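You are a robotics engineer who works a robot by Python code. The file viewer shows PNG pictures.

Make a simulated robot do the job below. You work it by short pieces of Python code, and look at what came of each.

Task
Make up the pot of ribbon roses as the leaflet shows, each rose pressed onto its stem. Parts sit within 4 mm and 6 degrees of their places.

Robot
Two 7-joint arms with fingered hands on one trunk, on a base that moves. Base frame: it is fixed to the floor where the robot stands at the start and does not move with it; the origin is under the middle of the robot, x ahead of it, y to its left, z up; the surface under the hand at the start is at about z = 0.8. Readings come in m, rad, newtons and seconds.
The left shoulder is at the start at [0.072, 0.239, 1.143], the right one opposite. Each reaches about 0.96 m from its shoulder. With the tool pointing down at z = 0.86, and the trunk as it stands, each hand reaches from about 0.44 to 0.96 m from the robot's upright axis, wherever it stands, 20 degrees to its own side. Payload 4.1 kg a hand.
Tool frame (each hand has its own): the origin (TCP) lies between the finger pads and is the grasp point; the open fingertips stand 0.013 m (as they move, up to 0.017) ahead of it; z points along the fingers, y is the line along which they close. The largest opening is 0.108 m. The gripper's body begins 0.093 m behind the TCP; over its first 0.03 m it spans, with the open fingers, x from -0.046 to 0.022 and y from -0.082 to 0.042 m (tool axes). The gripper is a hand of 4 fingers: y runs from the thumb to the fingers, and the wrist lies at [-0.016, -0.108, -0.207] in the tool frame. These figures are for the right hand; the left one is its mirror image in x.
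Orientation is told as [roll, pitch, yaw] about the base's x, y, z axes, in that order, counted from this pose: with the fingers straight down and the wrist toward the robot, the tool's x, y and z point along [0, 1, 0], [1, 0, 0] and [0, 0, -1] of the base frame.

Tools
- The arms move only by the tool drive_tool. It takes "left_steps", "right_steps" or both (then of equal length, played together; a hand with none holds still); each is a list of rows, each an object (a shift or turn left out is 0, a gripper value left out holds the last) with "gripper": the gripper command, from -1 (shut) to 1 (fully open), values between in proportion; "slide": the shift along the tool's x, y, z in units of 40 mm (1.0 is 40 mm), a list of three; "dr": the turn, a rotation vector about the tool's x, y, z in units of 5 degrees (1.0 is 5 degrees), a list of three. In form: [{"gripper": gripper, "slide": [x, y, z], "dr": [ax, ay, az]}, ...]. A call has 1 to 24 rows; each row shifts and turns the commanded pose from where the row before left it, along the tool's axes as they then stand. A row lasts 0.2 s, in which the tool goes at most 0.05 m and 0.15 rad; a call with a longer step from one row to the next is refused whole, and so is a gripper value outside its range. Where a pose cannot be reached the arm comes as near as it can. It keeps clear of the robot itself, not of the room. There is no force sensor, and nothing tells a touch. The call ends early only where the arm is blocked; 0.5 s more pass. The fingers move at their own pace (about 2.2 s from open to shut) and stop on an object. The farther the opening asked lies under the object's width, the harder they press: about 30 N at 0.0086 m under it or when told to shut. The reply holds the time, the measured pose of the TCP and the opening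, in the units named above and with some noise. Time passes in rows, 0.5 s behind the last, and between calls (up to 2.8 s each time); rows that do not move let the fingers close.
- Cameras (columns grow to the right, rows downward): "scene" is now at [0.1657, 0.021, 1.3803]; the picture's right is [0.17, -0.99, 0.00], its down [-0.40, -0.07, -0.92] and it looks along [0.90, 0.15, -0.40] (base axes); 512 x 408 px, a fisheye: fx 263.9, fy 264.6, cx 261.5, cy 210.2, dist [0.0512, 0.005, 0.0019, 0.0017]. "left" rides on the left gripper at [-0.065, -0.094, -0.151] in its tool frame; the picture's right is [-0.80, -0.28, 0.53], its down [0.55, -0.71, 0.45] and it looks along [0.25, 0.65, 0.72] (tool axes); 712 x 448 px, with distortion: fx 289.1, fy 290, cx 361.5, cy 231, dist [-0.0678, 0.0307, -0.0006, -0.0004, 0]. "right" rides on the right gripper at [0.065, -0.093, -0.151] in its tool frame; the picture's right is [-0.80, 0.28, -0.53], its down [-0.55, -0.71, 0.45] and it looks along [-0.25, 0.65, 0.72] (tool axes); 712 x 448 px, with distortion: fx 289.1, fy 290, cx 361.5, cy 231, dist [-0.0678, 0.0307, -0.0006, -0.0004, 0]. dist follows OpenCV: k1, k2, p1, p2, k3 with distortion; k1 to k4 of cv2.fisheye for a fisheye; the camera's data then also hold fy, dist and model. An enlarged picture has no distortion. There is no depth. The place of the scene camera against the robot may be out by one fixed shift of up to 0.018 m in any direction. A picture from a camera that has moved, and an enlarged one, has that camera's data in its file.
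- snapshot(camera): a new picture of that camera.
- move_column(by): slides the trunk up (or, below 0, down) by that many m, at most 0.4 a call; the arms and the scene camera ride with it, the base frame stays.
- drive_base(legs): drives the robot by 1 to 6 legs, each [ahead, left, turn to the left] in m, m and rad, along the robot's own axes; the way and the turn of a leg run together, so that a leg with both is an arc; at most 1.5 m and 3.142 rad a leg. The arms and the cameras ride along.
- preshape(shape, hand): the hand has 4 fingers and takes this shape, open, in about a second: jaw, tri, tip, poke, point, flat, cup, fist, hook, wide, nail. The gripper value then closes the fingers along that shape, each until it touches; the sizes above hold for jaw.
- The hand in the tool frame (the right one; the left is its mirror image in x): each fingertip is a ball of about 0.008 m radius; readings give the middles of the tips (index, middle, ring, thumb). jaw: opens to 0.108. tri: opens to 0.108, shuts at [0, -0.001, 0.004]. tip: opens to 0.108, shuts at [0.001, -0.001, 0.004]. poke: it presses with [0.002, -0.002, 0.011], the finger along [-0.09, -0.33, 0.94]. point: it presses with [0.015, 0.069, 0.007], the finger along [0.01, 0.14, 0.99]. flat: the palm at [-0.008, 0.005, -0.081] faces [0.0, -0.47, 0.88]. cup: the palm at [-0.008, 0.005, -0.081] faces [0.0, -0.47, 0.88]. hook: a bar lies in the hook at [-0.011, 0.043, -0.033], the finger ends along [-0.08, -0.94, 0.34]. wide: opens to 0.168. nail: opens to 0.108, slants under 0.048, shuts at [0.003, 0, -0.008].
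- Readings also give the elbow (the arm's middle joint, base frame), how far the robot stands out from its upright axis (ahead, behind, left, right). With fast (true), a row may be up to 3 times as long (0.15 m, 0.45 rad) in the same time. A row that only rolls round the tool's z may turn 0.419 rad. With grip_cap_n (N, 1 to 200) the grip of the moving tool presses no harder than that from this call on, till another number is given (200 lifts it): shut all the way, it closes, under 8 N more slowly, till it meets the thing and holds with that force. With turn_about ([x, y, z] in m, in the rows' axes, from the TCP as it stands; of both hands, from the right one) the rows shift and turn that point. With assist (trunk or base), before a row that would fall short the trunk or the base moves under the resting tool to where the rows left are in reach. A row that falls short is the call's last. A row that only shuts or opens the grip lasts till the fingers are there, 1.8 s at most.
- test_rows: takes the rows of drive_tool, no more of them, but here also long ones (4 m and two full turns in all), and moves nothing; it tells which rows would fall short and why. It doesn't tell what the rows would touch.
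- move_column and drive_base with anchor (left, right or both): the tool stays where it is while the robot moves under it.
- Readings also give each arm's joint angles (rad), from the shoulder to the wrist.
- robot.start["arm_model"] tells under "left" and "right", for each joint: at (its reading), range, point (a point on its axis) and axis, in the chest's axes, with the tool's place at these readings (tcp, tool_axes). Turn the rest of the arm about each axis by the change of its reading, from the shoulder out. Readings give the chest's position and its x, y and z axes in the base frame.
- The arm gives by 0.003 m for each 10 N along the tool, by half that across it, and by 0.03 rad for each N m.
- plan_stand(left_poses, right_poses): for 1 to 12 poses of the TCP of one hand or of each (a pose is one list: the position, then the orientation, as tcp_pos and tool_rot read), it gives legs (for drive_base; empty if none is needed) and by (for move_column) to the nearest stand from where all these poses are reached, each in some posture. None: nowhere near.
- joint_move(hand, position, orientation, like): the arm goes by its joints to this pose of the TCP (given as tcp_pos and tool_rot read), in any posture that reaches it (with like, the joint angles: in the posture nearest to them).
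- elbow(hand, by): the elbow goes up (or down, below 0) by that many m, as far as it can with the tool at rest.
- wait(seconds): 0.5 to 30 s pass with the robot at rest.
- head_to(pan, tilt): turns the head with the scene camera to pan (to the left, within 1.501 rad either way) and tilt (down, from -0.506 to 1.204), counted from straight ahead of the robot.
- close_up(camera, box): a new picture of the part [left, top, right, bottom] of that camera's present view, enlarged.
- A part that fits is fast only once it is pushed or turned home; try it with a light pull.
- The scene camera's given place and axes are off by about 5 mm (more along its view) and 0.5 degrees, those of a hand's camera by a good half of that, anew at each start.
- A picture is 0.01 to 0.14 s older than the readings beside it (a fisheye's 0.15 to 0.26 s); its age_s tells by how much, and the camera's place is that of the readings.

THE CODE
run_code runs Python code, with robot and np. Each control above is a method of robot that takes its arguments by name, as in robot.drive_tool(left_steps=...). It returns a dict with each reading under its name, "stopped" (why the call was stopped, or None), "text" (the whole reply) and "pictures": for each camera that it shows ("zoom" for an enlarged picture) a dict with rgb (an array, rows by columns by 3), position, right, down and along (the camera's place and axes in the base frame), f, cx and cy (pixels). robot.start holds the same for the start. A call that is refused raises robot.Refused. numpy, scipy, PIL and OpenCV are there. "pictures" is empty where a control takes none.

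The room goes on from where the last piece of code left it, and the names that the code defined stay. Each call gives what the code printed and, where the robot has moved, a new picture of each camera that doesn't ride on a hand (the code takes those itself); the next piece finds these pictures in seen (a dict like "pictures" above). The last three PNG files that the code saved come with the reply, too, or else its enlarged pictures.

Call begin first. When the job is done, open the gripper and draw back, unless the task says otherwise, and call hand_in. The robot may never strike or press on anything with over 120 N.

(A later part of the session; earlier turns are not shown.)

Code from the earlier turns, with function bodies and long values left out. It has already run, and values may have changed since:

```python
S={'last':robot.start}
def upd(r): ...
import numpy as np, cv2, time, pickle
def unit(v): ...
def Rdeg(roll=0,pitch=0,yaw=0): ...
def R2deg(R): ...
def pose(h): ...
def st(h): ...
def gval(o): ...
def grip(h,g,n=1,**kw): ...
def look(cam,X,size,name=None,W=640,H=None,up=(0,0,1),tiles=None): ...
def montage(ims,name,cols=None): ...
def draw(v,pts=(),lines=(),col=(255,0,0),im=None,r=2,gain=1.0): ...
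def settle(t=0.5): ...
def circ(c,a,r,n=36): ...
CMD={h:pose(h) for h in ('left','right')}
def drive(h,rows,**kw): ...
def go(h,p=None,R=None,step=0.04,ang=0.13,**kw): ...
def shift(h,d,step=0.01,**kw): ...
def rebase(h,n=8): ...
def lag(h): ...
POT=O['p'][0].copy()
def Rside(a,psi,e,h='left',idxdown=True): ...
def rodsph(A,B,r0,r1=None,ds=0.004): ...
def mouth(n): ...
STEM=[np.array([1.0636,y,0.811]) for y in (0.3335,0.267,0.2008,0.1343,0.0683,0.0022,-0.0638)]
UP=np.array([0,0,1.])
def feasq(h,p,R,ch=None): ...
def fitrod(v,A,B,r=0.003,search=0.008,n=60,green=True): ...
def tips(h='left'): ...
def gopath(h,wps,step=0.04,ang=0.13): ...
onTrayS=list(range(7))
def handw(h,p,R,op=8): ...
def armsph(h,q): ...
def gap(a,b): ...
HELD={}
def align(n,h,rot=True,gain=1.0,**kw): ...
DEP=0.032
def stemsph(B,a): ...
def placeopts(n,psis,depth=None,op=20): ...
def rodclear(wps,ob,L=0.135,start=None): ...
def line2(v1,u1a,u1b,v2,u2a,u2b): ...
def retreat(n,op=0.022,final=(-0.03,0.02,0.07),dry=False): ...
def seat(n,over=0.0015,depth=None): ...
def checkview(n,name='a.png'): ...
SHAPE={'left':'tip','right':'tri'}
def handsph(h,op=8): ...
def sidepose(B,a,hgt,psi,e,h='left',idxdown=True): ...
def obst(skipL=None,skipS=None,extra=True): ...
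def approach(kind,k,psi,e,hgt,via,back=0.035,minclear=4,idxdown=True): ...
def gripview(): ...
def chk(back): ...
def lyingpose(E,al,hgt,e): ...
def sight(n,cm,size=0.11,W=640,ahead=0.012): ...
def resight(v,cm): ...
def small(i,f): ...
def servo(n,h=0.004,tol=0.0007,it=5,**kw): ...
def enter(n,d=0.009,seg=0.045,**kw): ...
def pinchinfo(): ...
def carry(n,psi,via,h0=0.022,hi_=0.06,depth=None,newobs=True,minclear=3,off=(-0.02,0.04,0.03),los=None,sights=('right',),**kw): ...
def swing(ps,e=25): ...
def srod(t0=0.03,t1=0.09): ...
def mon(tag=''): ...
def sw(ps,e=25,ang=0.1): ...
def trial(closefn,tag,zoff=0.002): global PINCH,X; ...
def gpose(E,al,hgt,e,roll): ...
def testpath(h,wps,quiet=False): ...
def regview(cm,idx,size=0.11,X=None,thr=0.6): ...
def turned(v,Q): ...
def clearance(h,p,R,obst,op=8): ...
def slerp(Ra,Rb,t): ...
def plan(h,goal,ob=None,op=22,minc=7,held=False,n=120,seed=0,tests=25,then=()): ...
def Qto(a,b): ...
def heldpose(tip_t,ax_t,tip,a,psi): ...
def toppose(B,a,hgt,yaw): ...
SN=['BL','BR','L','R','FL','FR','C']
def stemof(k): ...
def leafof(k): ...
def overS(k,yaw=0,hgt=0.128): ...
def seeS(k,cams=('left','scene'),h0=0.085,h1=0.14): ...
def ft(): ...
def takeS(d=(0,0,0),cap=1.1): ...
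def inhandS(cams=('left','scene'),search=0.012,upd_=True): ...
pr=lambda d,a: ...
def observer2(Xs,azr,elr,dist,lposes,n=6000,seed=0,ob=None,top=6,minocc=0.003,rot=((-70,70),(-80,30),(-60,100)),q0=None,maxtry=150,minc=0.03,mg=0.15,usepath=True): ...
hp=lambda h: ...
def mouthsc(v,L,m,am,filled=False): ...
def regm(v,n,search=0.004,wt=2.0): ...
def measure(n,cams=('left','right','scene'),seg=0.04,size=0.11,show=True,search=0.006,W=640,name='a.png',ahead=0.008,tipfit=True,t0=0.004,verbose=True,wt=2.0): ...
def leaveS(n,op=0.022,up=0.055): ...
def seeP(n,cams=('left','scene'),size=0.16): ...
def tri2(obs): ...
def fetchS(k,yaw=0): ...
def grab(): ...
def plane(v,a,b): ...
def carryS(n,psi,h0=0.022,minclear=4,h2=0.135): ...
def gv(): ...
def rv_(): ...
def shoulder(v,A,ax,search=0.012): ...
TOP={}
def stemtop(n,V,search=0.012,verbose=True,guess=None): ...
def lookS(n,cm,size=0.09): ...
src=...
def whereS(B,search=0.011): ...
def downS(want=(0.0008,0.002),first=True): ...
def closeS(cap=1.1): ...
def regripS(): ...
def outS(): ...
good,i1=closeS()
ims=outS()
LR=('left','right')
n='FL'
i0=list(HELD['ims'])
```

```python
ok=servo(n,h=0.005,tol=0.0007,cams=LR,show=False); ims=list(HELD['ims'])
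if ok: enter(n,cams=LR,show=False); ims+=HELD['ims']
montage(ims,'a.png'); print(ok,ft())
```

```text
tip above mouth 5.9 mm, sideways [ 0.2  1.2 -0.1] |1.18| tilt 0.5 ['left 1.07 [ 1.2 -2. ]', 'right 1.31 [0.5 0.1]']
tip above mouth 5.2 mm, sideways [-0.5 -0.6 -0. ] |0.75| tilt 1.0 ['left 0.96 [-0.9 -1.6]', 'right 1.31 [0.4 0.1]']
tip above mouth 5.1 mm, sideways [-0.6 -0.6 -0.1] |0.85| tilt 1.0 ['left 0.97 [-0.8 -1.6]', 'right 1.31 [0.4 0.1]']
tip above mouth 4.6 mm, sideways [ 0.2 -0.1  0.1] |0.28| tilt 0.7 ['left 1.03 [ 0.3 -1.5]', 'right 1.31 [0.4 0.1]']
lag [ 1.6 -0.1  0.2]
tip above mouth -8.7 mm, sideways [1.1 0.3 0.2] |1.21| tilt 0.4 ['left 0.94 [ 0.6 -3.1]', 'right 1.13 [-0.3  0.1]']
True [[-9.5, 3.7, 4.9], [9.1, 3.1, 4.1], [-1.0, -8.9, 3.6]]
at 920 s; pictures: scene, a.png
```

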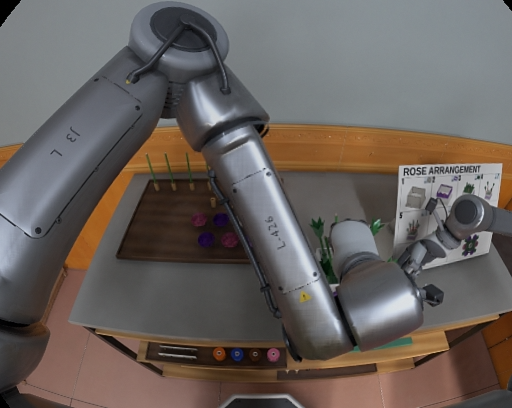

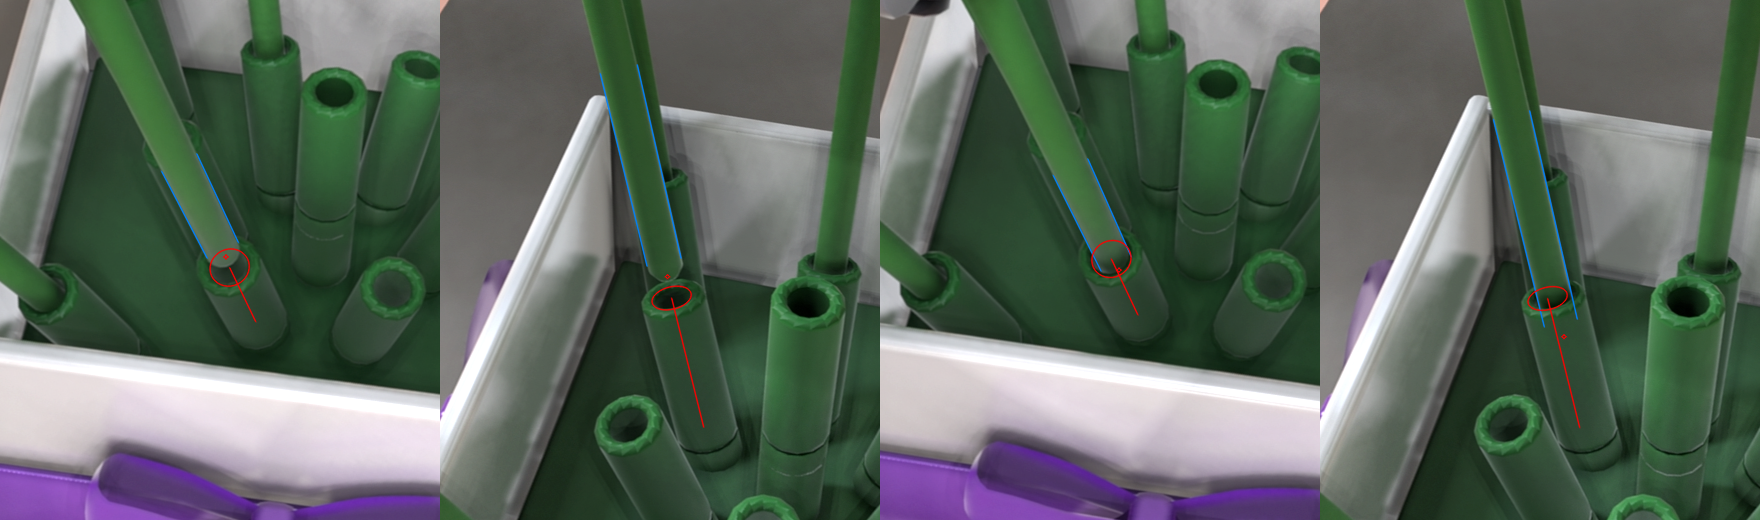

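```python
src='''
def finishS(n,goal=([0.78,-0.08,1.11],Rdeg(0,0,-70))):
    HELD['lat']=HELD['lat']*0; seat(n,over=-0.001); m,am=mouth(n)
    grip('left',gval(0.005),n=2); im=leaveS(n,up=0.06); va=lookS(n,'left')
    w=plan('left',goal,op=22,minc=12); gopath('left',w,step=0.03); rebase('left',1)
    vb=lookS(n,'left'); vc=lookS(n,'scene')
    montage([im]+stemtop(n,[va,vb,vc]),'a.png')
'''
open('lib15.py','a').write(src); exec(src)
finishS('FL')
```

```text
lag [ 0.8 -0.2  0.1] [[-0.0095, 0.0037, 0.0049], [0.0091, 0.0031, 0.0041], [0.0267, -0.0078, -0.0615], [-0.001, -0.0089, 0.0036]]
clear [14, 14]
[[-10.0, 19.4, 3.4], [9.2, 19.9, 4.5], [0.9, -19.5, 2.2]]
plan 1 [28]
   left score 0.53 off -2.9 -1.1
   left score 1.40 off 4.0 2.1
   scene score 0.58 off -3.4 -7.8
   shoulder [(-15.7, 0.0), (-14.2, 0.0), (0.6, 0.05)]
FL shoulder [ 638.4 -212.3  989.6] above mouth 117.7 sideways [-8.  -3.5 -1.5] lean 4.3
at 929 s; pictures: scene, a.png
```

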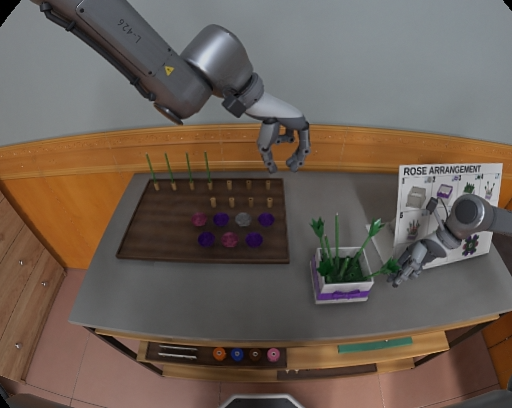

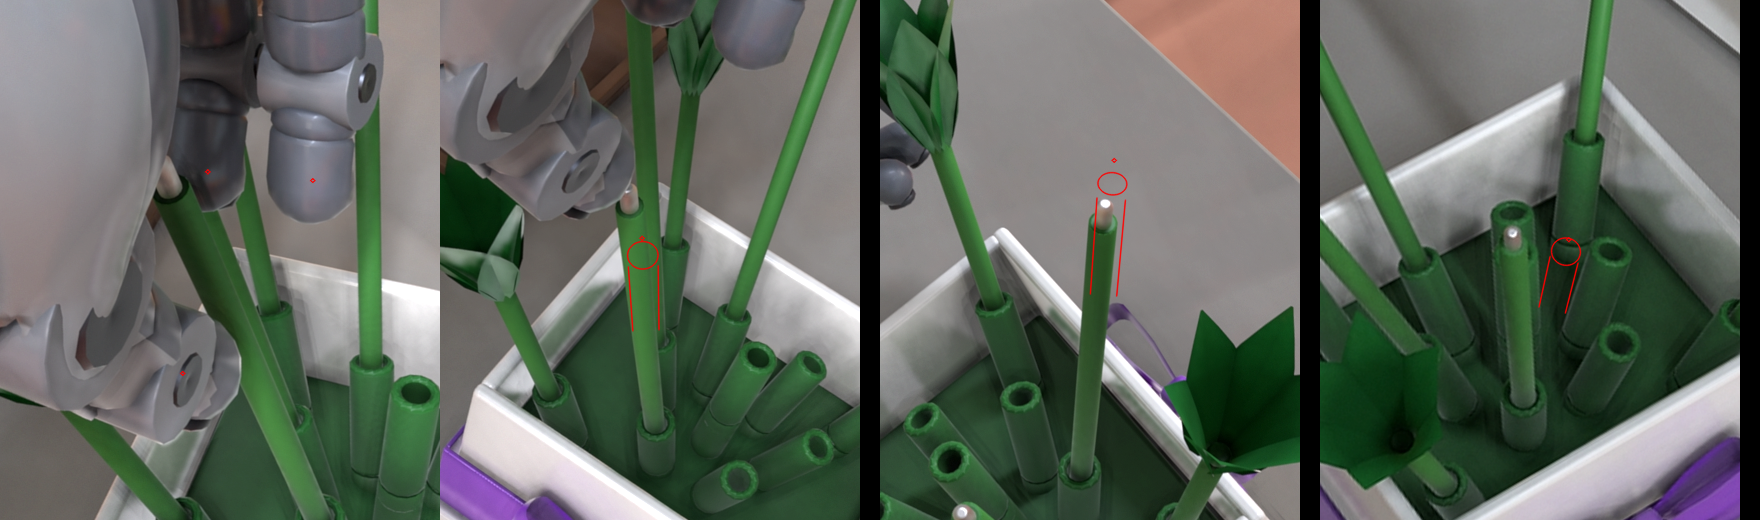

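```python
vb=lookS('FL','left'); vc=lookS('FL','scene'); sh,e=tri2([(vb,223,223),(vc,193,247)]); m,am=mouth('FL'); d=sh-m
print(sh,e,'above %.1f'%(np.linalg.norm(d)*1e3),(d-(d@am)*am)*1e3); TOP['FL']=(sh,unit(d))
overS(3); i0=downS(); good,i1=closeS(); print(good); montage([i0,i1],'a.png')
```

```text
[ 0.6456 -0.2045  0.9903] [0.8, 0.8] above 117.5 [-0.9229  4.2973 -0.8426]
plan 1 [22]
   stem at grip height, tool mm [-5.   2.1 59.1] scores 1.19 0.92
   stem at grip height, tool mm [3.  2.1 1.6] scores 1.24 0.93
   stem at grip height, tool mm [-2.   0.5  3. ] scores 1.28 0.94
   stem at grip height, tool mm [1.6 3.1 3.4] scores 1.26 0.93
   stem at grip height, tool mm [0.5 2.8 4.5] scores 1.26 0.92
closed [[-10.6, 6.6, 3.8], [9.3, 3.0, 4.4], [-0.9, -8.2, 2.9]]
lifted 12 [[-10.1, 5.9, 4.1], [9.3, 3.0, 4.4], [-0.9, -8.2, 2.9]]
tilt seen 0.2 (1.16) time 0.0
False
at 942 s; pictures: scene, a.png
```

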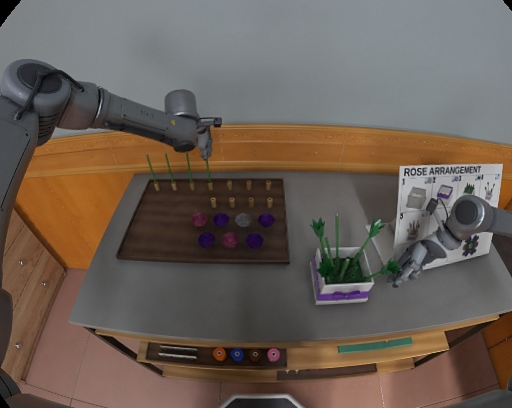

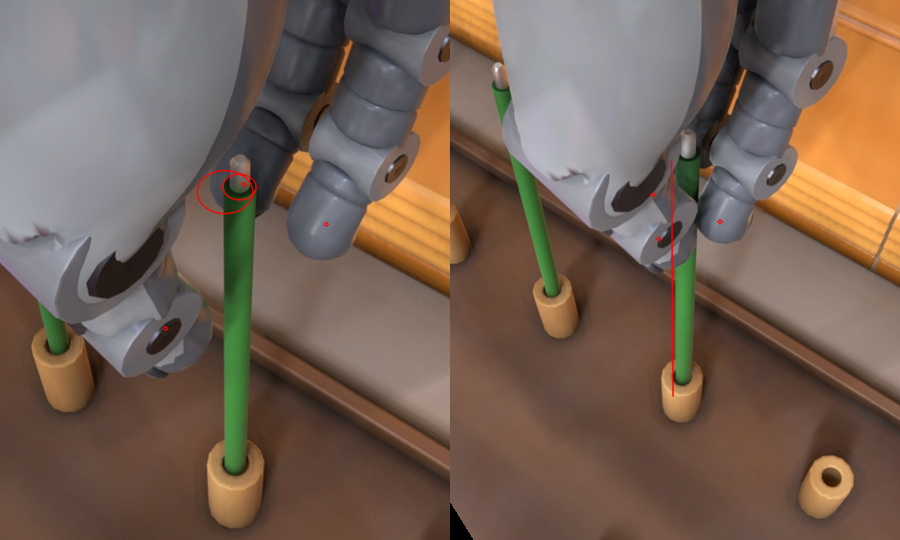

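```python
def tiltS():
    p,R=pose('left'); A=p+R@HELD['tip']; out=[]
    for cm in ('left','scene'):
        a1=look(cm,p+R@[0,0,0.05],0.15,W=450,H=540); a_,b_,q,s=fitrod(a1,A+UP*0.02,A+UP*0.095,search=0.014); out.append((round(float(np.degrees((b_-a_)@s/0.075)),1),round(q,2)))
    print(S['last']['time'],'tilt',out,ft()); return out
tiltS(); shift('left',[0,0,0.008],step=0.004); tiltS(); settle(1.5); tiltS()
```

```text
941.9 tilt [(0.2, 1.18), (0.1, 1.35)] [[-10.1, 5.9, 4.1], [9.3, 3.0, 4.4], [-0.9, -8.2, 2.9]]
943.0 tilt [(0.1, 1.19), (0.2, 1.34)] [[-10.1, 5.9, 4.1], [9.3, 3.0, 4.4], [-0.9, -8.2, 2.9]]
944.5 tilt [(0.1, 1.19), (0.2, 1.34)] [[-10.1, 5.9, 4.1], [9.3, 3.0, 4.4], [-0.9, -8.2, 2.9]]
at 944 s; pictures: scene, 2876_zoom.png, 2877_zoom.png, 2879_zoom.png
```

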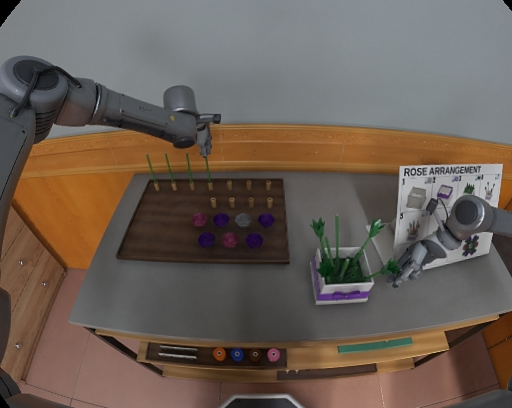

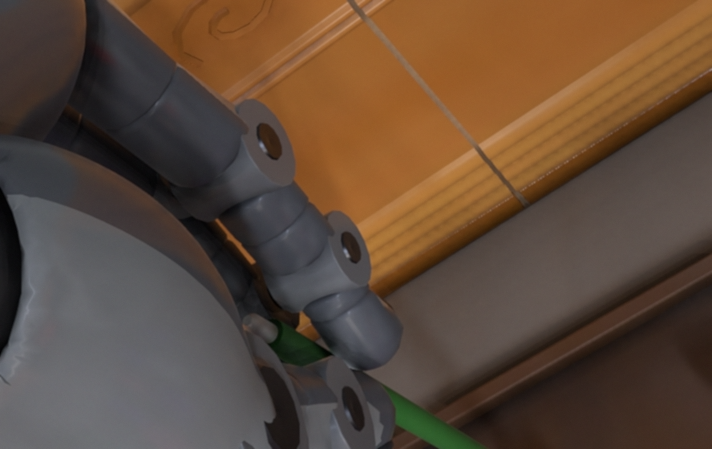

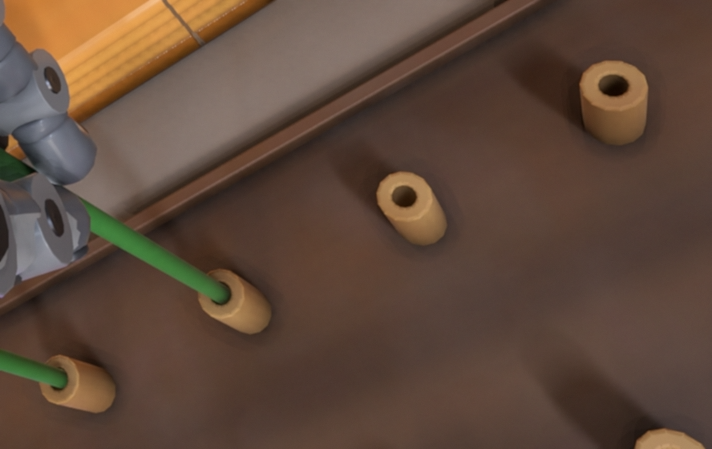

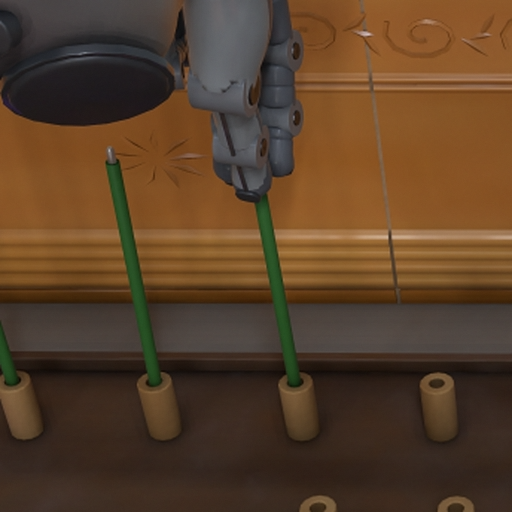

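```python
shift('left',[0,0,0.028],step=0.008); onTrayS.remove(3); print(ft()); ims=inhandS(); montage(ims,'c.png')
placeopts('BR',list(range(-10,41,5)))
if np.degrees(np.arccos(-HELD['ax'][2]))>6: raise RuntimeError('tilted')
HELD['tip'][2]=0.132
go('left',CMD['left'][0]+[-0.06,-0.03,0.11],step=0.02)
n='BR'; carryS(n,20)
V=measure(n,search=0.009)
```

```text
[[-10.1, 5.9, 4.1], [9.3, 3.0, 4.4], [-0.9, -8.2, 2.9]]
   left score 1.13 off -1.1 -1.5
   scene score 1.38 off -3.0 -2.4
   tip [(-7.0, 0.0), (6.9, 0.62)]
in hand tip [ -2.3  -2.9 125.6] axis [ 0.015  0.026 -1.   ] turned 1.6 [[-10.1, 5.9, 4.1], [9.3, 3.0, 4.4], [-0.9, -8.2, 2.9]]
BR    1   4   6   8  11  13  15  14  12  10   8
    -10  -5   0   5  10  15  20  25  30  35  40
clear hand [67, 39, 11] part [19, 17]
to the right hand 9
Traceback (most recent call last):
  File "code169", line 6, in <module>
    n='BR'; carryS(n,20)
            ~~~~~~^^^^^^
RuntimeError: right hand
at 948 s; pictures: scene, c.png
```

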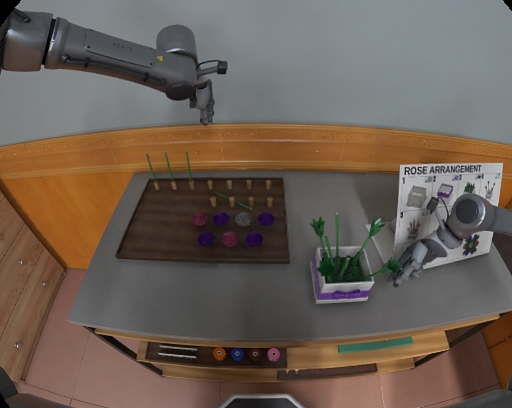

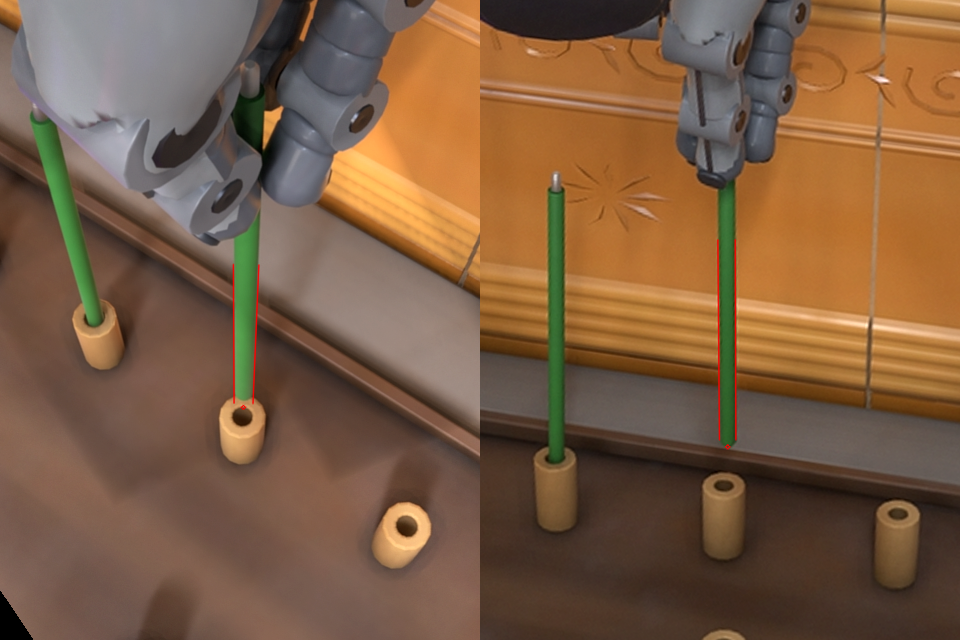

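```python
print(ft()); st('left')
vs=look('scene',[0.97,0.06,0.82],0.3,W=900,H=600); vl=look('left',[0.97,0.06,0.82],0.3,W=900,H=600)
montage([draw(v,[],gain=1.3) for v in (vs,vl)],'a.png',1)
```

```text
[[-10.1, 5.9, 4.1], [9.3, 3.0, 4.4], [-1.0, -6.9, 3.7]]
left p [1.0041 0.1023 1.0986] rpy [ 0.   -0.06 -0.34] open 0.0002 q [2.032, 0.834, -2.107, 1.655, 1.395, -0.731, 1.37] t 947.7
at 948 s; pictures: a.png
```

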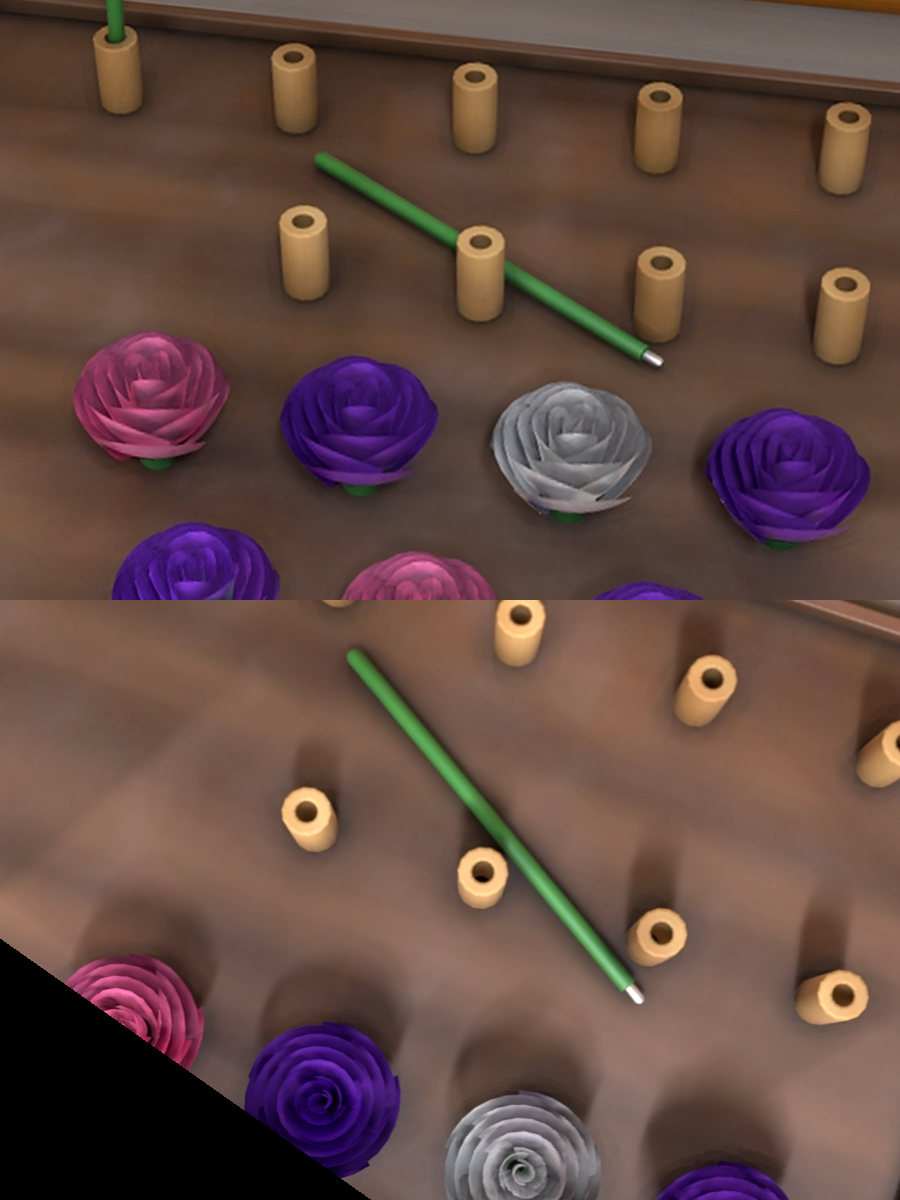

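```python
b,e1=tri2([(vs,317,157),(vl,351,651-600)]); t,e2=tri2([(vs,662,363),(vl,641,1001-600)]); print(b,e1,t,e2,np.linalg.norm(b-t))
LY=(b,t); EXTRA=[rodsph(b,t,0.003)]
go('left',[0.85,0.1,1.08],Rdeg(0,0,-45),step=0.03)
r=upd(robot.preshape(shape='nail',hand='left')); SHAPE['left']='nail'; print(r['text'][:900]); ims=[]
for o in (0.016,0.006,0):
    r=grip('left',gval(o) if o else -1,n=3,grip_cap_n=3); print(o,r['left_opening'],r['left_fingertips']); p,R=pose('left')
    ims+=[draw(look(cm,p+R@[0,0,-0.01],0.08,W=450,H=450),tips(),gain=1.5) for cm in ('left','scene')]
montage(ims[::2]+ims[1::2],'a.png',3)
```

```text
[1.0431 0.1204 0.8123] [0.4, 0.4] [ 0.9589 -0.012   0.8125] [0.6, 0.6] 0.1568927456691928
time: 950.6
left_tcp_pos: [0.7781, 0.3508, 1.0796]
left_tool_rot: [-0.001, -0.001, -0.482]
left_opening: 0.1003
left_shape: nail
left_fingertips: [[-0.0002, 0.0587, 0.0042], [0.0098, -0.0054, -0.049], [0.0263, -0.0075, -0.0604], [0.0067, -0.0605, 0.002]]
left_joint angles: [2.077, 1.147, -2.133, 2.122, 1.445, -0.403, 0.675]
left_elbow: [0.4097, 0.5649, 1.4359]
right_tcp_pos: [0.7332, -0.1483, 0.8778]
right_tool_rot: [0.445, 0.883, -0.028]
right_opening: 0.0101
right_shape: tri
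right_fingertips: [[0.0104, 0.0128, 0.0039], [-0.009, 0.0132, 0.0048], [-0.0269, -0.0066, -0.0601], [0.0005, -0.0142, 0.0031]]
right_joint angles: [0.756, 1.527, -1.239, 1.799, -1.196, 0.962, -2.267]
right_elbow: [0.6044, -0.4857, 1.2187]
trunk travel left (down, up): [-0.719, 0.221]
robot x, y, heading: [0.2298, 0.0303, 0.313]
stands out: [0.683, 0.289, 0.533, 0.678]
chest position: [0.2316, 0.0307, 1.2113]
chest 
0.016 0.0171 [[-0.0012, 0.0158, -0.0078], [0.0089, -0.0045, -0.051], [0.0263, -0.0075, -0.0604], [-0.0006, -0.017, -0.0089]]
0.006 0.0049 [[-0.003, 0.0109, -0.0068], [0.0089, -0.0045, -0.051], [0.0263, -0.0075, -0.0604], [-0.0016, -0.0119, -0.0084]]
0 0.0001 [[-0.0034, 0.0059, -0.0074], [0.0094, -0.0046, -0.0551], [0.0267, -0.0072, -0.0648], [-0.002, -0.0069, -0.0082]]
at 956 s; pictures: scene, a.png
```

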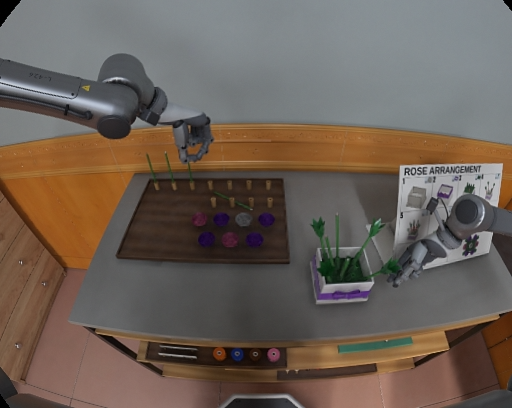

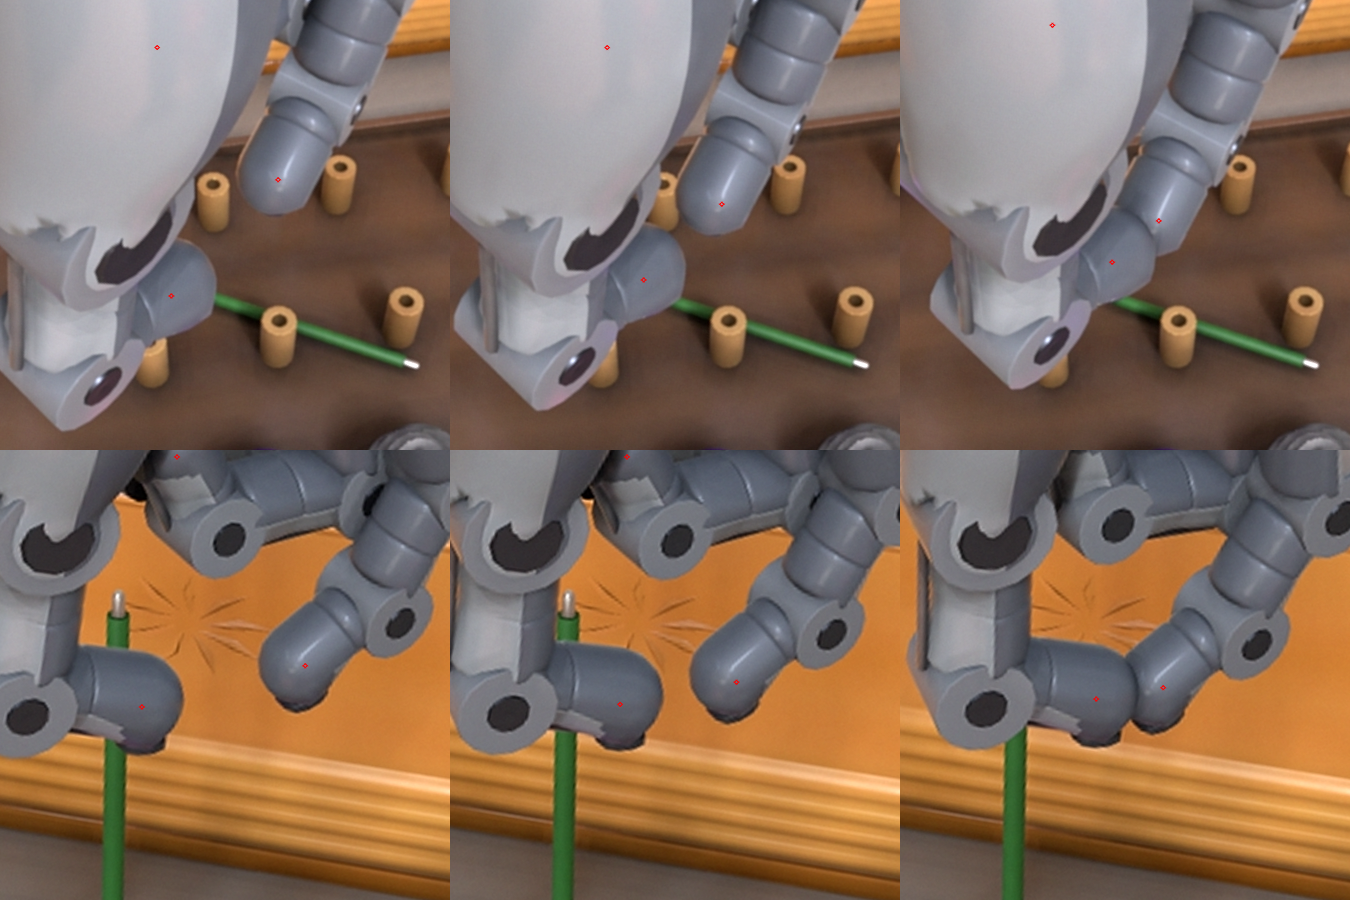

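```python
src='''
def handsph(h,op=8):
    d=(op-8)/2; sh=SHAPE.get(h,'tri')
    ring=[(28,28,-80,10),(28,26,-40,10),(28,-3,-43,9),(28,-7,-61,8)]
    if sh=='nail': f=[[(-2,12+d,-7,9.5),(-4,27+d*.9,-15,10),(-7,42+d*.6,-36,10),(-12,33,-88,11)],[(9,28,-82,10),(9,28,-36,10),(9,2,-34,9),(9,-5,-52,8)],ring,
                      [(-1,-12-d,-8,9.5),(0,-33-d*.9,-9,11),(0,-36-d*.6,-44,14),(-6,-32,-100,17)]]
    else: f=[[(-9,12+d,4,8),(-10,21+d*.9,-10,9),(-11,31+d*.6,-36,10),(-12,33,-88,11)],[(9,12+d,4,8),(9,24+d*.9,-10,9),(9,40+d*.6,-33,10),(8,36,-85,11)],ring,
             [(0,-12-d,3,8.5),(1,-24-d*.9,-17,10),(0,-37-d*.6,-52,13),(-6,-32,-100,17)]]
    ch=f+[[(-5,22,-95,18),(0,-55,-135,26),(16,-85,-170,42),(16,-108,-207,45)],[(32,22,-95,18),(30,-55,-135,26)],[(-70,-100,-160,27),(-20,-95,-175,12)]]
    out=[]
    for k,c in enumerate(ch):
        c=np.array(c,float)
        for a,b in zip(c[:-1],c[1:]):
            n=int(np.linalg.norm(a[:3]-b[:3])/(0.5*a[3]))+2
            for t in np.linspace(0,1,n): out.append(a+(b-a)*t)
    out=np.array(out)/1000
    if h=='right': out[:,0]*=-1
    return out
NP=np.array([-0.002,0,-0.001])
def nailpose(B,a,hgt,psi,e=0,idxdown=True):
    R=Rside(a,psi,e,'left',idxdown); return B+a*hgt-R@NP,R
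'''
open('lib16.py','w').write(src); exec(src); print(SHAPE)
psis=list(range(-130,41,10)); ob=obst()
for idn in (True,False):
    print('idxdown',idn,' '*0); print('     ',''.join('%4d'%x for x in psis))
    for n in ['BR','R','FR','C']:
        m,am=mouth(n); s=''
        for ps in psis:
            p,R=nailpose(m-am*0.016,am,0.138,ps,0,idn); c=clearance('left',p,R,ob,16)*1000
            s+=('%4d'%min(c,99) if feasq('left',p,R) is not None else '   .')
        print('%-5s'%n,s)
    for k in (0,1,2):
        s=''
        for ps in psis:
            p,R=nailpose(STEM[k],UP,0.138,ps,0,idn); c=clearance('left',p,R,obst(skipS=k),18)*1000
            s+=('%4d'%min(c,99) if feasq('left',p,R) is not None else '   .')
        print('S%d   '%k,s)
```

```text
{'left': 'nail', 'right': 'tri'}
idxdown True 
      -130-120-110-100 -90 -80 -70 -60 -50 -40 -30 -20 -10   0  10  20  30  40
BR       .   .   .  10  11   6  -1  -6  -6  -1   3   9   4   3   2   2   2   1
R        .   1   2   3  11   6   3   1   2   2   2   2   1   2   7   8   .   .
FR     -10  -5   2   2   9   9   0  -5  -7  -3   2   2   1   0   1   0   1   .
C        .   .   9  11   9   7   5   6   9  11  15  16  11   8   9  11  15  19
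S0       .   .   .   .   .   .   .   .   .   .   .  35  29  24  16   8   0  -5
S1       .   .   .   .   .   .   .   .   .   .   2   9  13  16  16   8   0  -5
S2       .   .   .   .   .   .   .   .   .   .   2   8  13  15  19  25  25   2
idxdown False 
      -130-120-110-100 -90 -80 -70 -60 -50 -40 -30 -20 -10   0  10  20  30  40
BR      -9  -9 -15 -17 -16 -16 -14 -18 -16 -21 -10   .   .   .   .   .   .   .
R      -13 -18 -16 -21 -10  -6 -12 -19 -18 -10   1   .   .   .   .   .   .   .
FR     -12 -19 -18 -13 -16 -16 -18 -17  -3   1   1   0   .   .   .   .   .   .
C       -6  -8  -3  -6  -3   3  -6  -8  -4  -6  -3   0   .   .   .   .   .   .
S0       .   .   .   .   .   .  46  51  45  38  31  25  20  16  13   9   2  -4
S1       .   .   .   .   .   2  -8  -7 -10  -5   0   8  16  15  13   8   2   .
S2       .   .   .   .   .   2  -8  -7 -10  -5   0   8  16  23  25  26  36   .
at 956 s; pictures: none, as the robot has not moved
```

```python
r=upd(robot.preshape(shape='tri',hand='left')); SHAPE['left']='tri'; grip('left',gval(0.022),n=2,grip_cap_n=3)
HELD.update(tip=np.array([0,0,0.132]),ax=np.array([0,0,-1.]))
def lposes(n,y):
    m,am=mouth(n); return [heldpose(HELD['tip'],HELD['ax'],m+am*h,am,y) for h in (0.022,-DEP,0.135)]
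RH=np.concatenate([handw('right',*CMD['right']),armsph('right',np.array(S['last']['right_joint angles']))])
for n,y in (('BR',20),('BR',10),('FR',0),('FR',-10),('C',-40),('R',-80)):
    print(n,y,[round(gap(handw('left',*x),RH)*1e3) for x in lposes(n,y)])
m,am=mouth('BR'); m2,am2=mouth('FR')
O=observer2([m+am*0.003,m+am*0.04,m2+am2*0.003,m2+am2*0.04],(70,110),(15,45),(0.2,0.36),lposes('BR',20)+lposes('FR',0),n=30000,maxtry=1500,rot=((-30,70),(0,80),(-70,40)))
```

```text
BR 20 [60, 12, 97]
BR 10 [65, 21, 99]
FR 0 [68, 75, 44]
FR -10 [74, 71, 41]
C -40 [88, 84, 133]
R -80 [-8, 4, 39]
0 [ 0.6214 -0.3558  0.8758] [ 32.  59. -22.] az 79 el 45 D 0.23 occl 11 clear 42 left 31 [ 0.65  1.57 -1.25  1.83 -1.04  0.91 -2.26]
1 [ 0.5944 -0.343   0.8774] [57. 71.  7.] az 83 el 37 D 0.21 occl 11 clear 31 left 53 [ 0.6   1.47 -1.26  1.71 -0.83  1.12 -2.48]
2 [ 0.6403 -0.3528  0.8576] [ 20.  52. -52.] az 78 el 45 D 0.21 occl 11 clear 31 left 37 [ 0.72  1.6  -1.3   1.95 -1.36  0.74 -1.66]
3 [ 0.6117 -0.339   0.8868] [50. 63.  1.] az 82 el 44 D 0.22 occl 11 clear 32 left 34 [ 0.62  1.5  -1.22  1.76 -0.88  1.03 -2.48]
4 [ 0.6168 -0.3673  0.8769] [ 20.  61. -36.] az 82 el 44 D 0.23 occl 11 clear 44 left 33 [ 0.7   1.58 -1.27  1.83 -1.09  0.97 -2.12]
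5 [ 0.6023 -0.3675  0.8891] [ 15.  73. -25.] az 91 el 45 D 0.21 occl 7 clear 48 left 38 [ 0.78  1.45 -1.3   1.67 -1.03  1.32 -2.31]
2076 {'clear': 70}
at 962 s; pictures: scene
```

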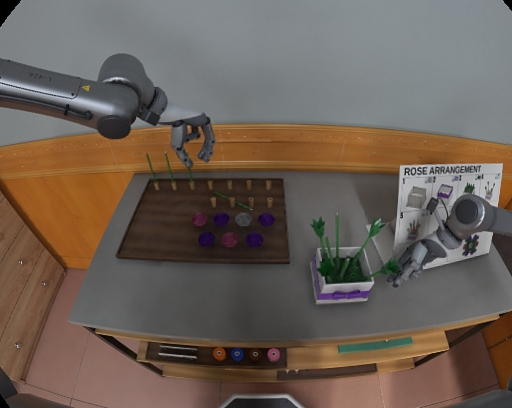

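```python
p,R,q=O[4]; gopath('right',[(p,R)],step=0.02,ang=0.1); rebase('right',1)
v=look('right',POT+[0,0,0.01],0.16,W=600,H=540); ir=draw(v,[],[circ(*mouth(k),0.0035) for k in SN],gain=1.3)
src='''
def closeS(cap=1.1):
    B=HELD['B']; r=grip('left',-1,n=3,grip_cap_n=cap); f0=ft(); print('closed',f0)
    p,R=pose('left'); HELD.update(tip=R.T@(B-p),ax=R.T@UP)
    shift('left',[0,0,0.012],step=0.004); f1=ft(); print('lifted 12',f1)
    good=abs(f1[0][1]-f1[1][1])<1.7 and np.abs(np.array(f0)-f1).max()<0.1
    def pin():
        p,R=pose('left'); return look('left',p+R@[0,0,-0.005],0.07,W=450,H=540,up=-R[:,2])
    v0=pin()
    if good:
        rows=[{'slide':[0,0,z]} for z in (-0.2,0.4,-0.4,0.4,-0.4,0.4,-0.4,0.2)]+[{}]*4
        drive('left',rows); f2=ft(); print('shaken',f2); good=np.abs(np.array(f2)-f1).max()<0.1
    v1=pin()
    return good,[draw(v,[],gain=1.3) for v in (v0,v1)]
'''
open('lib16.py','a').write(src); exec(src)
overS(2); i0=downS(want=(0.0016,0.002)); good,i1=closeS(); print(good); montage([i0]+i1+[ir],'a.png')
```

```text
plan 1 [23]
   stem at grip height, tool mm [-6.4  2.2 56.5] scores 1.17 0.93
   stem at grip height, tool mm [0.5 0.4 4.6] scores 1.28 0.95
   stem at grip height, tool mm [1.5 1.7 4.3] scores 1.28 0.95
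closed [[-8.8, 1.2, 3.8], [9.4, 3.1, 5.3], [-1.3, -9.2, 3.9]]
lifted 12 [[-8.8, 1.2, 3.8], [9.0, 2.6, 4.2], [-1.3, -9.2, 3.9]]
False
at 973 s; pictures: scene
```

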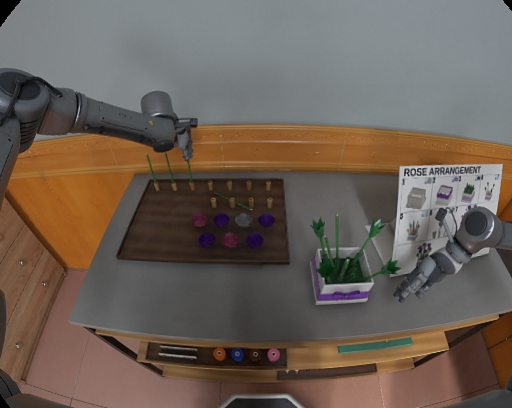

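View /workdir/runs/start0/a.png

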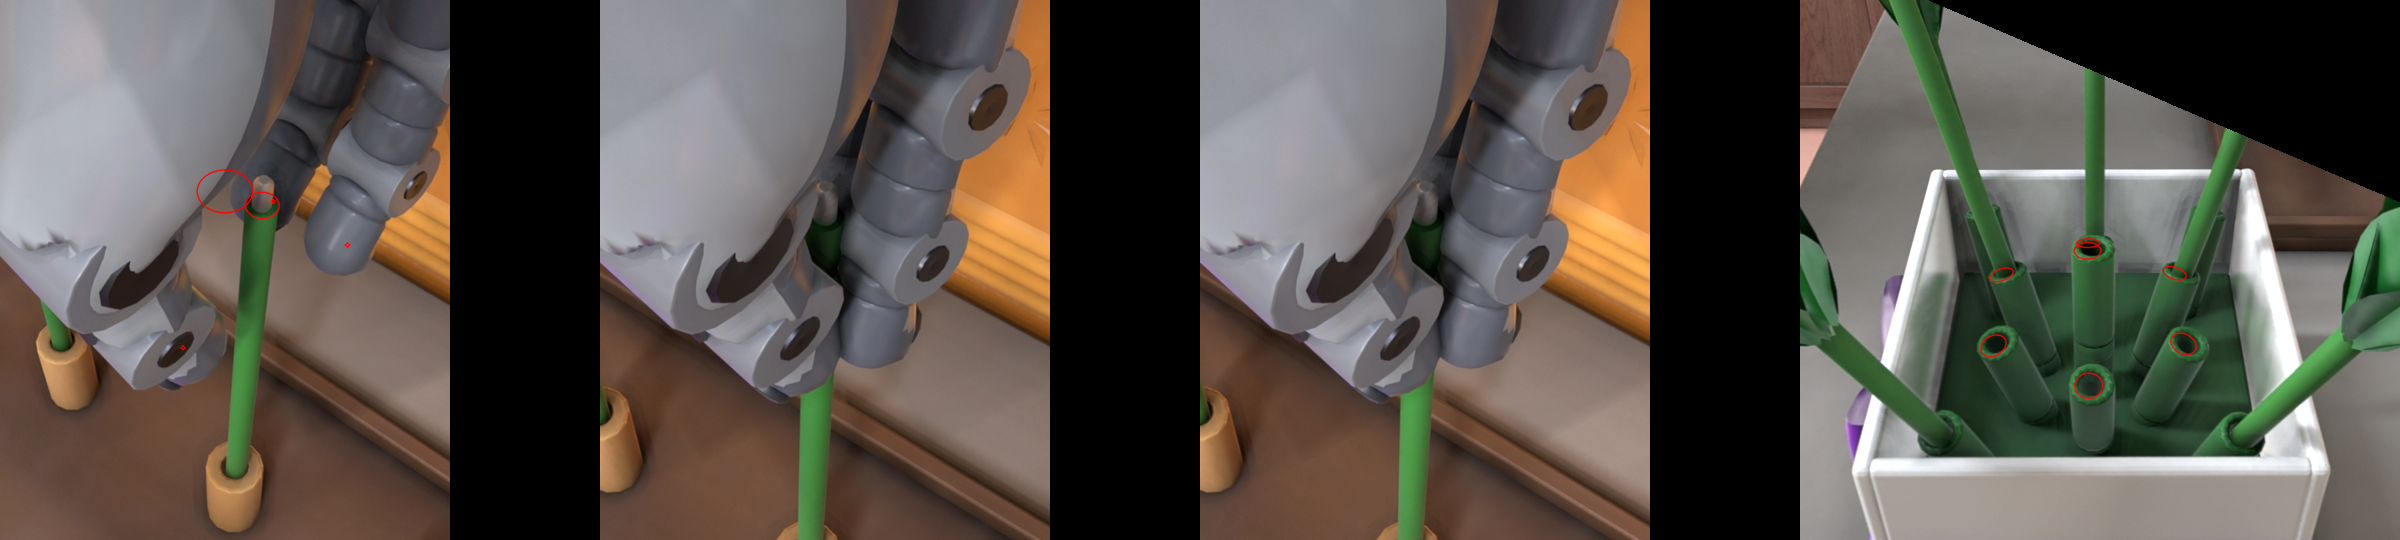

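```python
regripS(); shift('left',[0,0,0.06],step=0.012); G,X,ok,im=whereS(STEM[2]); print((X-STEM[2])*1e3)
go('left',[0.93,0.17,1.06],Rdeg(0,-30,10),step=0.03)
r=upd(robot.preshape(shape='nail',hand='left')); SHAPE['left']='nail'; grip('left',gval(0.018),n=2,grip_cap_n=5)
B=STEM[2]; a=unit(X-B); pg,Rg=nailpose(B,a,0.136,20); print(R2deg(Rg))
w=plan('left',(pg-Rg[:,2]*0.04,Rg),op=18,minc=8,then=[(pg,Rg)]); gopath('left',w,step=0.03); rebase('left',1); go('left',pg-Rg[:,2]*0.035,Rg); rebase('left',2)
HELD.update(kind='S',k=2,B=B,pg=pg,Rg=Rg)
V=[look(cm,B+UP*0.125,0.1,W=500,H=600) for cm in ('left','scene')]
montage([draw(v,tips()[[0,3]],[circ(X,UP,0.003)],gain=1.3) for v in V],'a.png'); st('left')
```

```text
stem at grip height, tool mm [ 1.1  4.3 63.8] scores 1.18 0.93
[  3.8545  -8.0229 149.5   ]
[ 89.6635   3.3906 -70.01  ]
plan 1 [35]
left p [1.0338 0.1822 0.9479] rpy [ 89.32   3.61 -69.84] open 0.0175 q [1.379, 0.862, -2.131, 1.443, -0.808, -0.948, 1.175] t 987.5
at 987 s; pictures: scene, a.png
```

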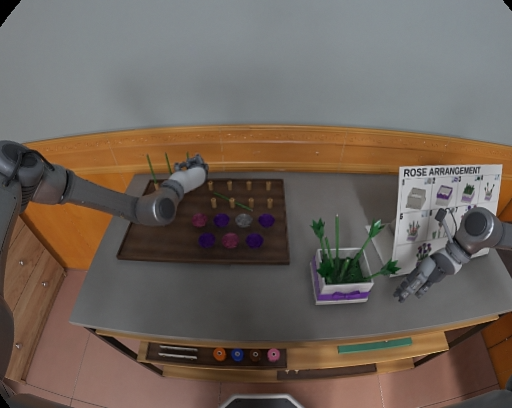

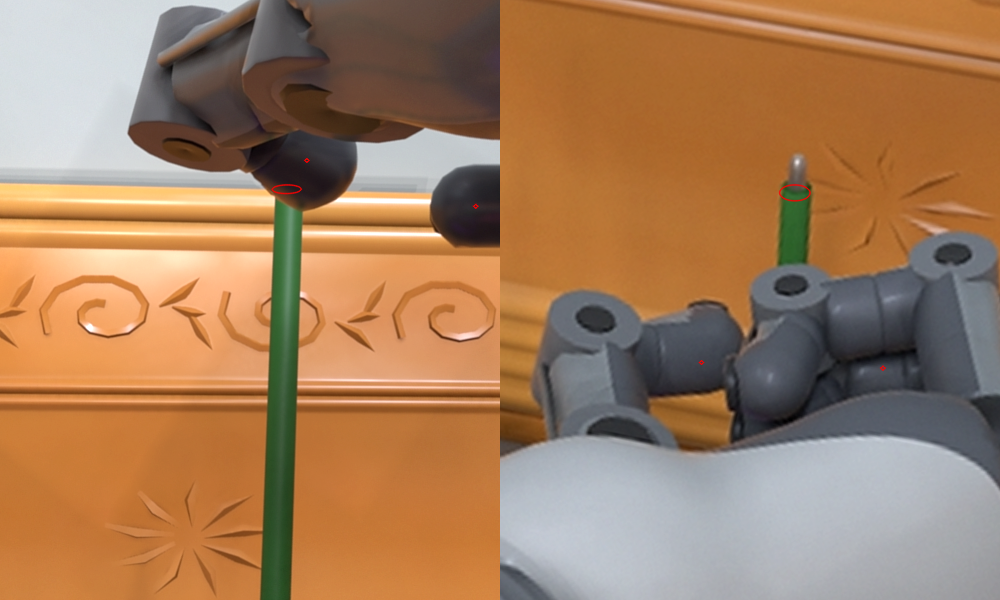

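```python
def fn(): return (np.array(S['last']['left_fingertips'])[[0,3]]*1000).round(1).tolist()
def nv():
    p,R=pose('left'); return [draw(look(cm,p-UP*0.005,0.08,W=450,H=500),tips()[[0,3]],gain=1.4) for cm in ('left','scene')]
go('left',pg-Rg[:,2]*0.012,Rg,step=0.012); rebase('left',3); go('left',pg,Rg,step=0.006); print(lag('left'),fn())
i0=nv(); grip('left',-1,n=3,grip_cap_n=5); print('closed',fn()); i1=nv()
shift('left',[0,0,0.012],step=0.004); print('lifted',fn(),S['last']['time']); i2=nv()
montage([i0[0],i1[0],i2[0],i0[1],i1[1],i2[1]],'a.png',3)
```

```text
[-0.5  0.1 -0.4] [[-2.1, 17.4, -7.4], [-1.4, -17.3, -9.1]]
closed [[-4.1, 5.7, -6.8], [-3.2, -5.6, -8.8]]
lifted [[-4.1, 5.7, -6.8], [-3.2, -5.6, -8.8]] 991.9
at 992 s; pictures: scene, a.png
```

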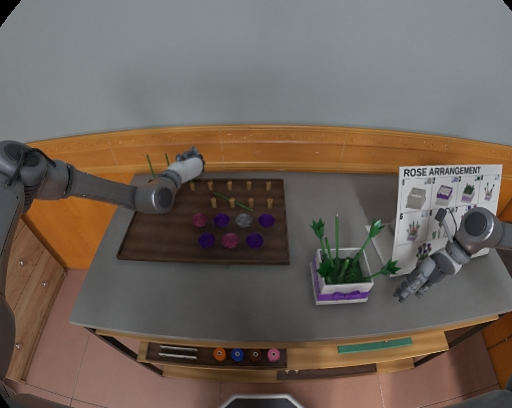

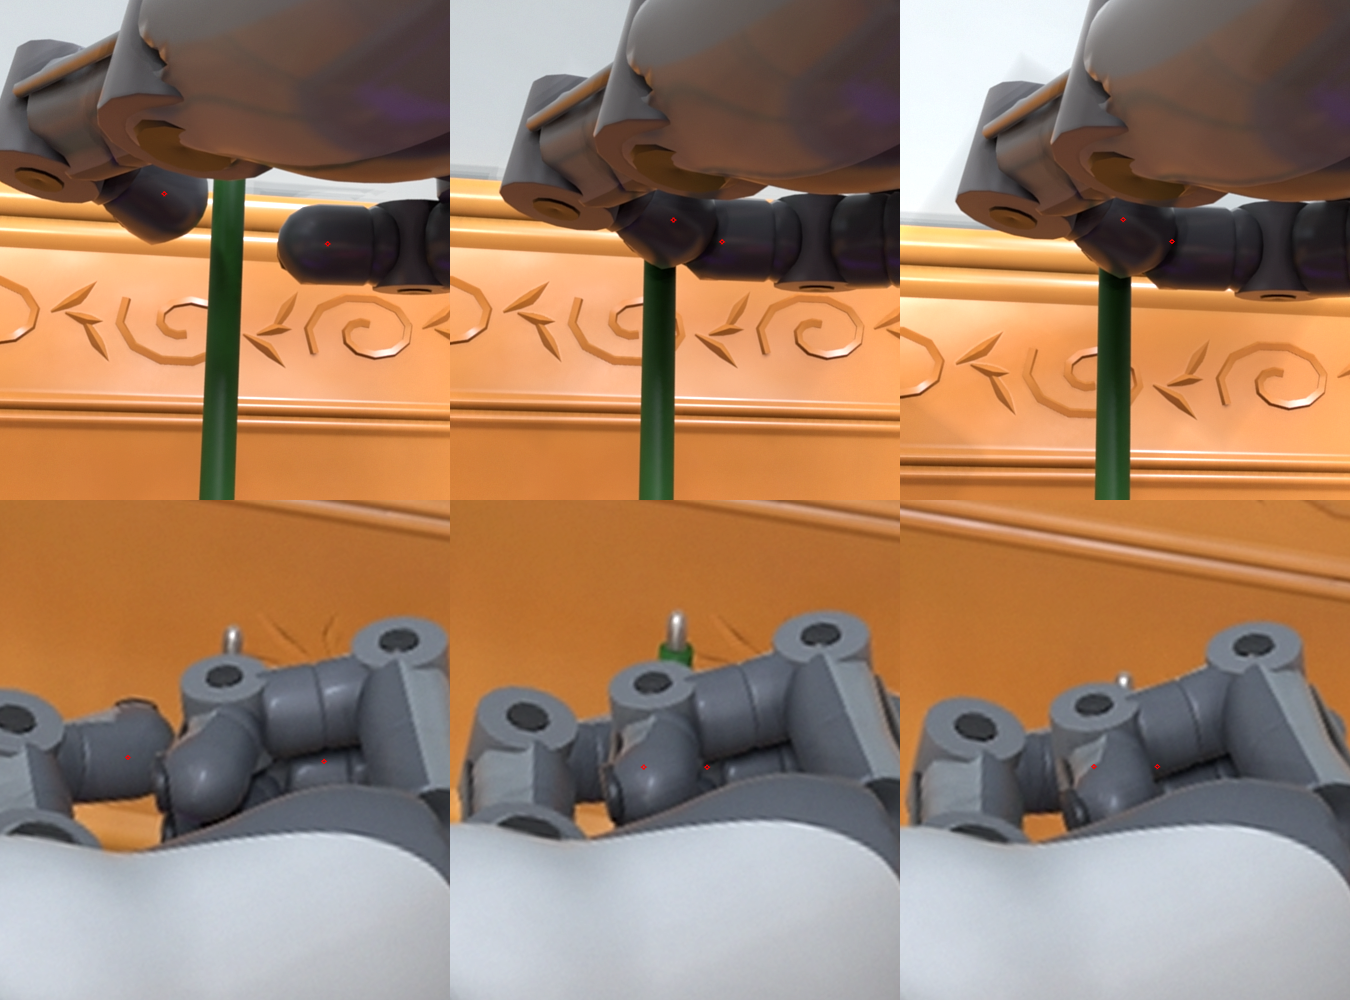

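```python
grip('left',gval(0.018),n=2); shift('left',[0,0,-0.012],step=0.006)
def rodtool(k):
    B=STEM[k]; p,R=pose('left')
    vl=look('left',B+UP*0.1,0.12,W=450,H=540); a_,b_,q,s=fitrod(vl,B+UP*0.07,B+UP*0.118,search=0.014); n1=unit(np.cross(a_-vl['position'],b_-vl['position']))
    vs=look('scene',B+UP*0.14,0.08,W=450,H=540)
    return vl,vs,n1,q
def sidexy(k):
    """stem's line from the left camera alone, seen from two places"""
    B=STEM[k]; v=look('left',B+UP*0.09,0.12,W=450,H=540); a_,b_,q,s=fitrod(v,B+UP*0.05,B+UP*0.115,search=0.016); n1=unit(np.cross(a_-v['position'],b_-v['position'])); return n1,n1@v['position'],q
p0,R0c=CMD['left']; P1=sidexy(2)
go('left',p0-R0c[:,2]*0.04,step=0.02)
vs=look('scene',B+UP*0.13,0.08,W=450,H=540); a_,b_,q,s=fitrod(vs,B+UP*0.137,B+UP*0.147,search=0.014,n=20); print(q)
Xs=(a_+b_)/2; n2=unit(np.cross(UP,Xs-vs['position']))
G=np.linalg.solve(np.array([P1[0],n2,UP]),[P1[1],n2@vs['position'],B[2]+0.138]); print((G-B)*1e3,P1[2],'in tool at last grip',R0c.T@(G-p0)*1e3, np.cross(P1[0],n2))
montage([draw(vs,[G],gain=1.3)],'a.png')
```

```text
1.4375698566436768
[  7.3155  -4.6912 138.    ] 1.2634259462356567 in tool at last grip [ 0.1957 -1.2642  3.4595] [ 0.0095  0.0032 -0.4835]
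at 995 s; pictures: scene, a.png
```

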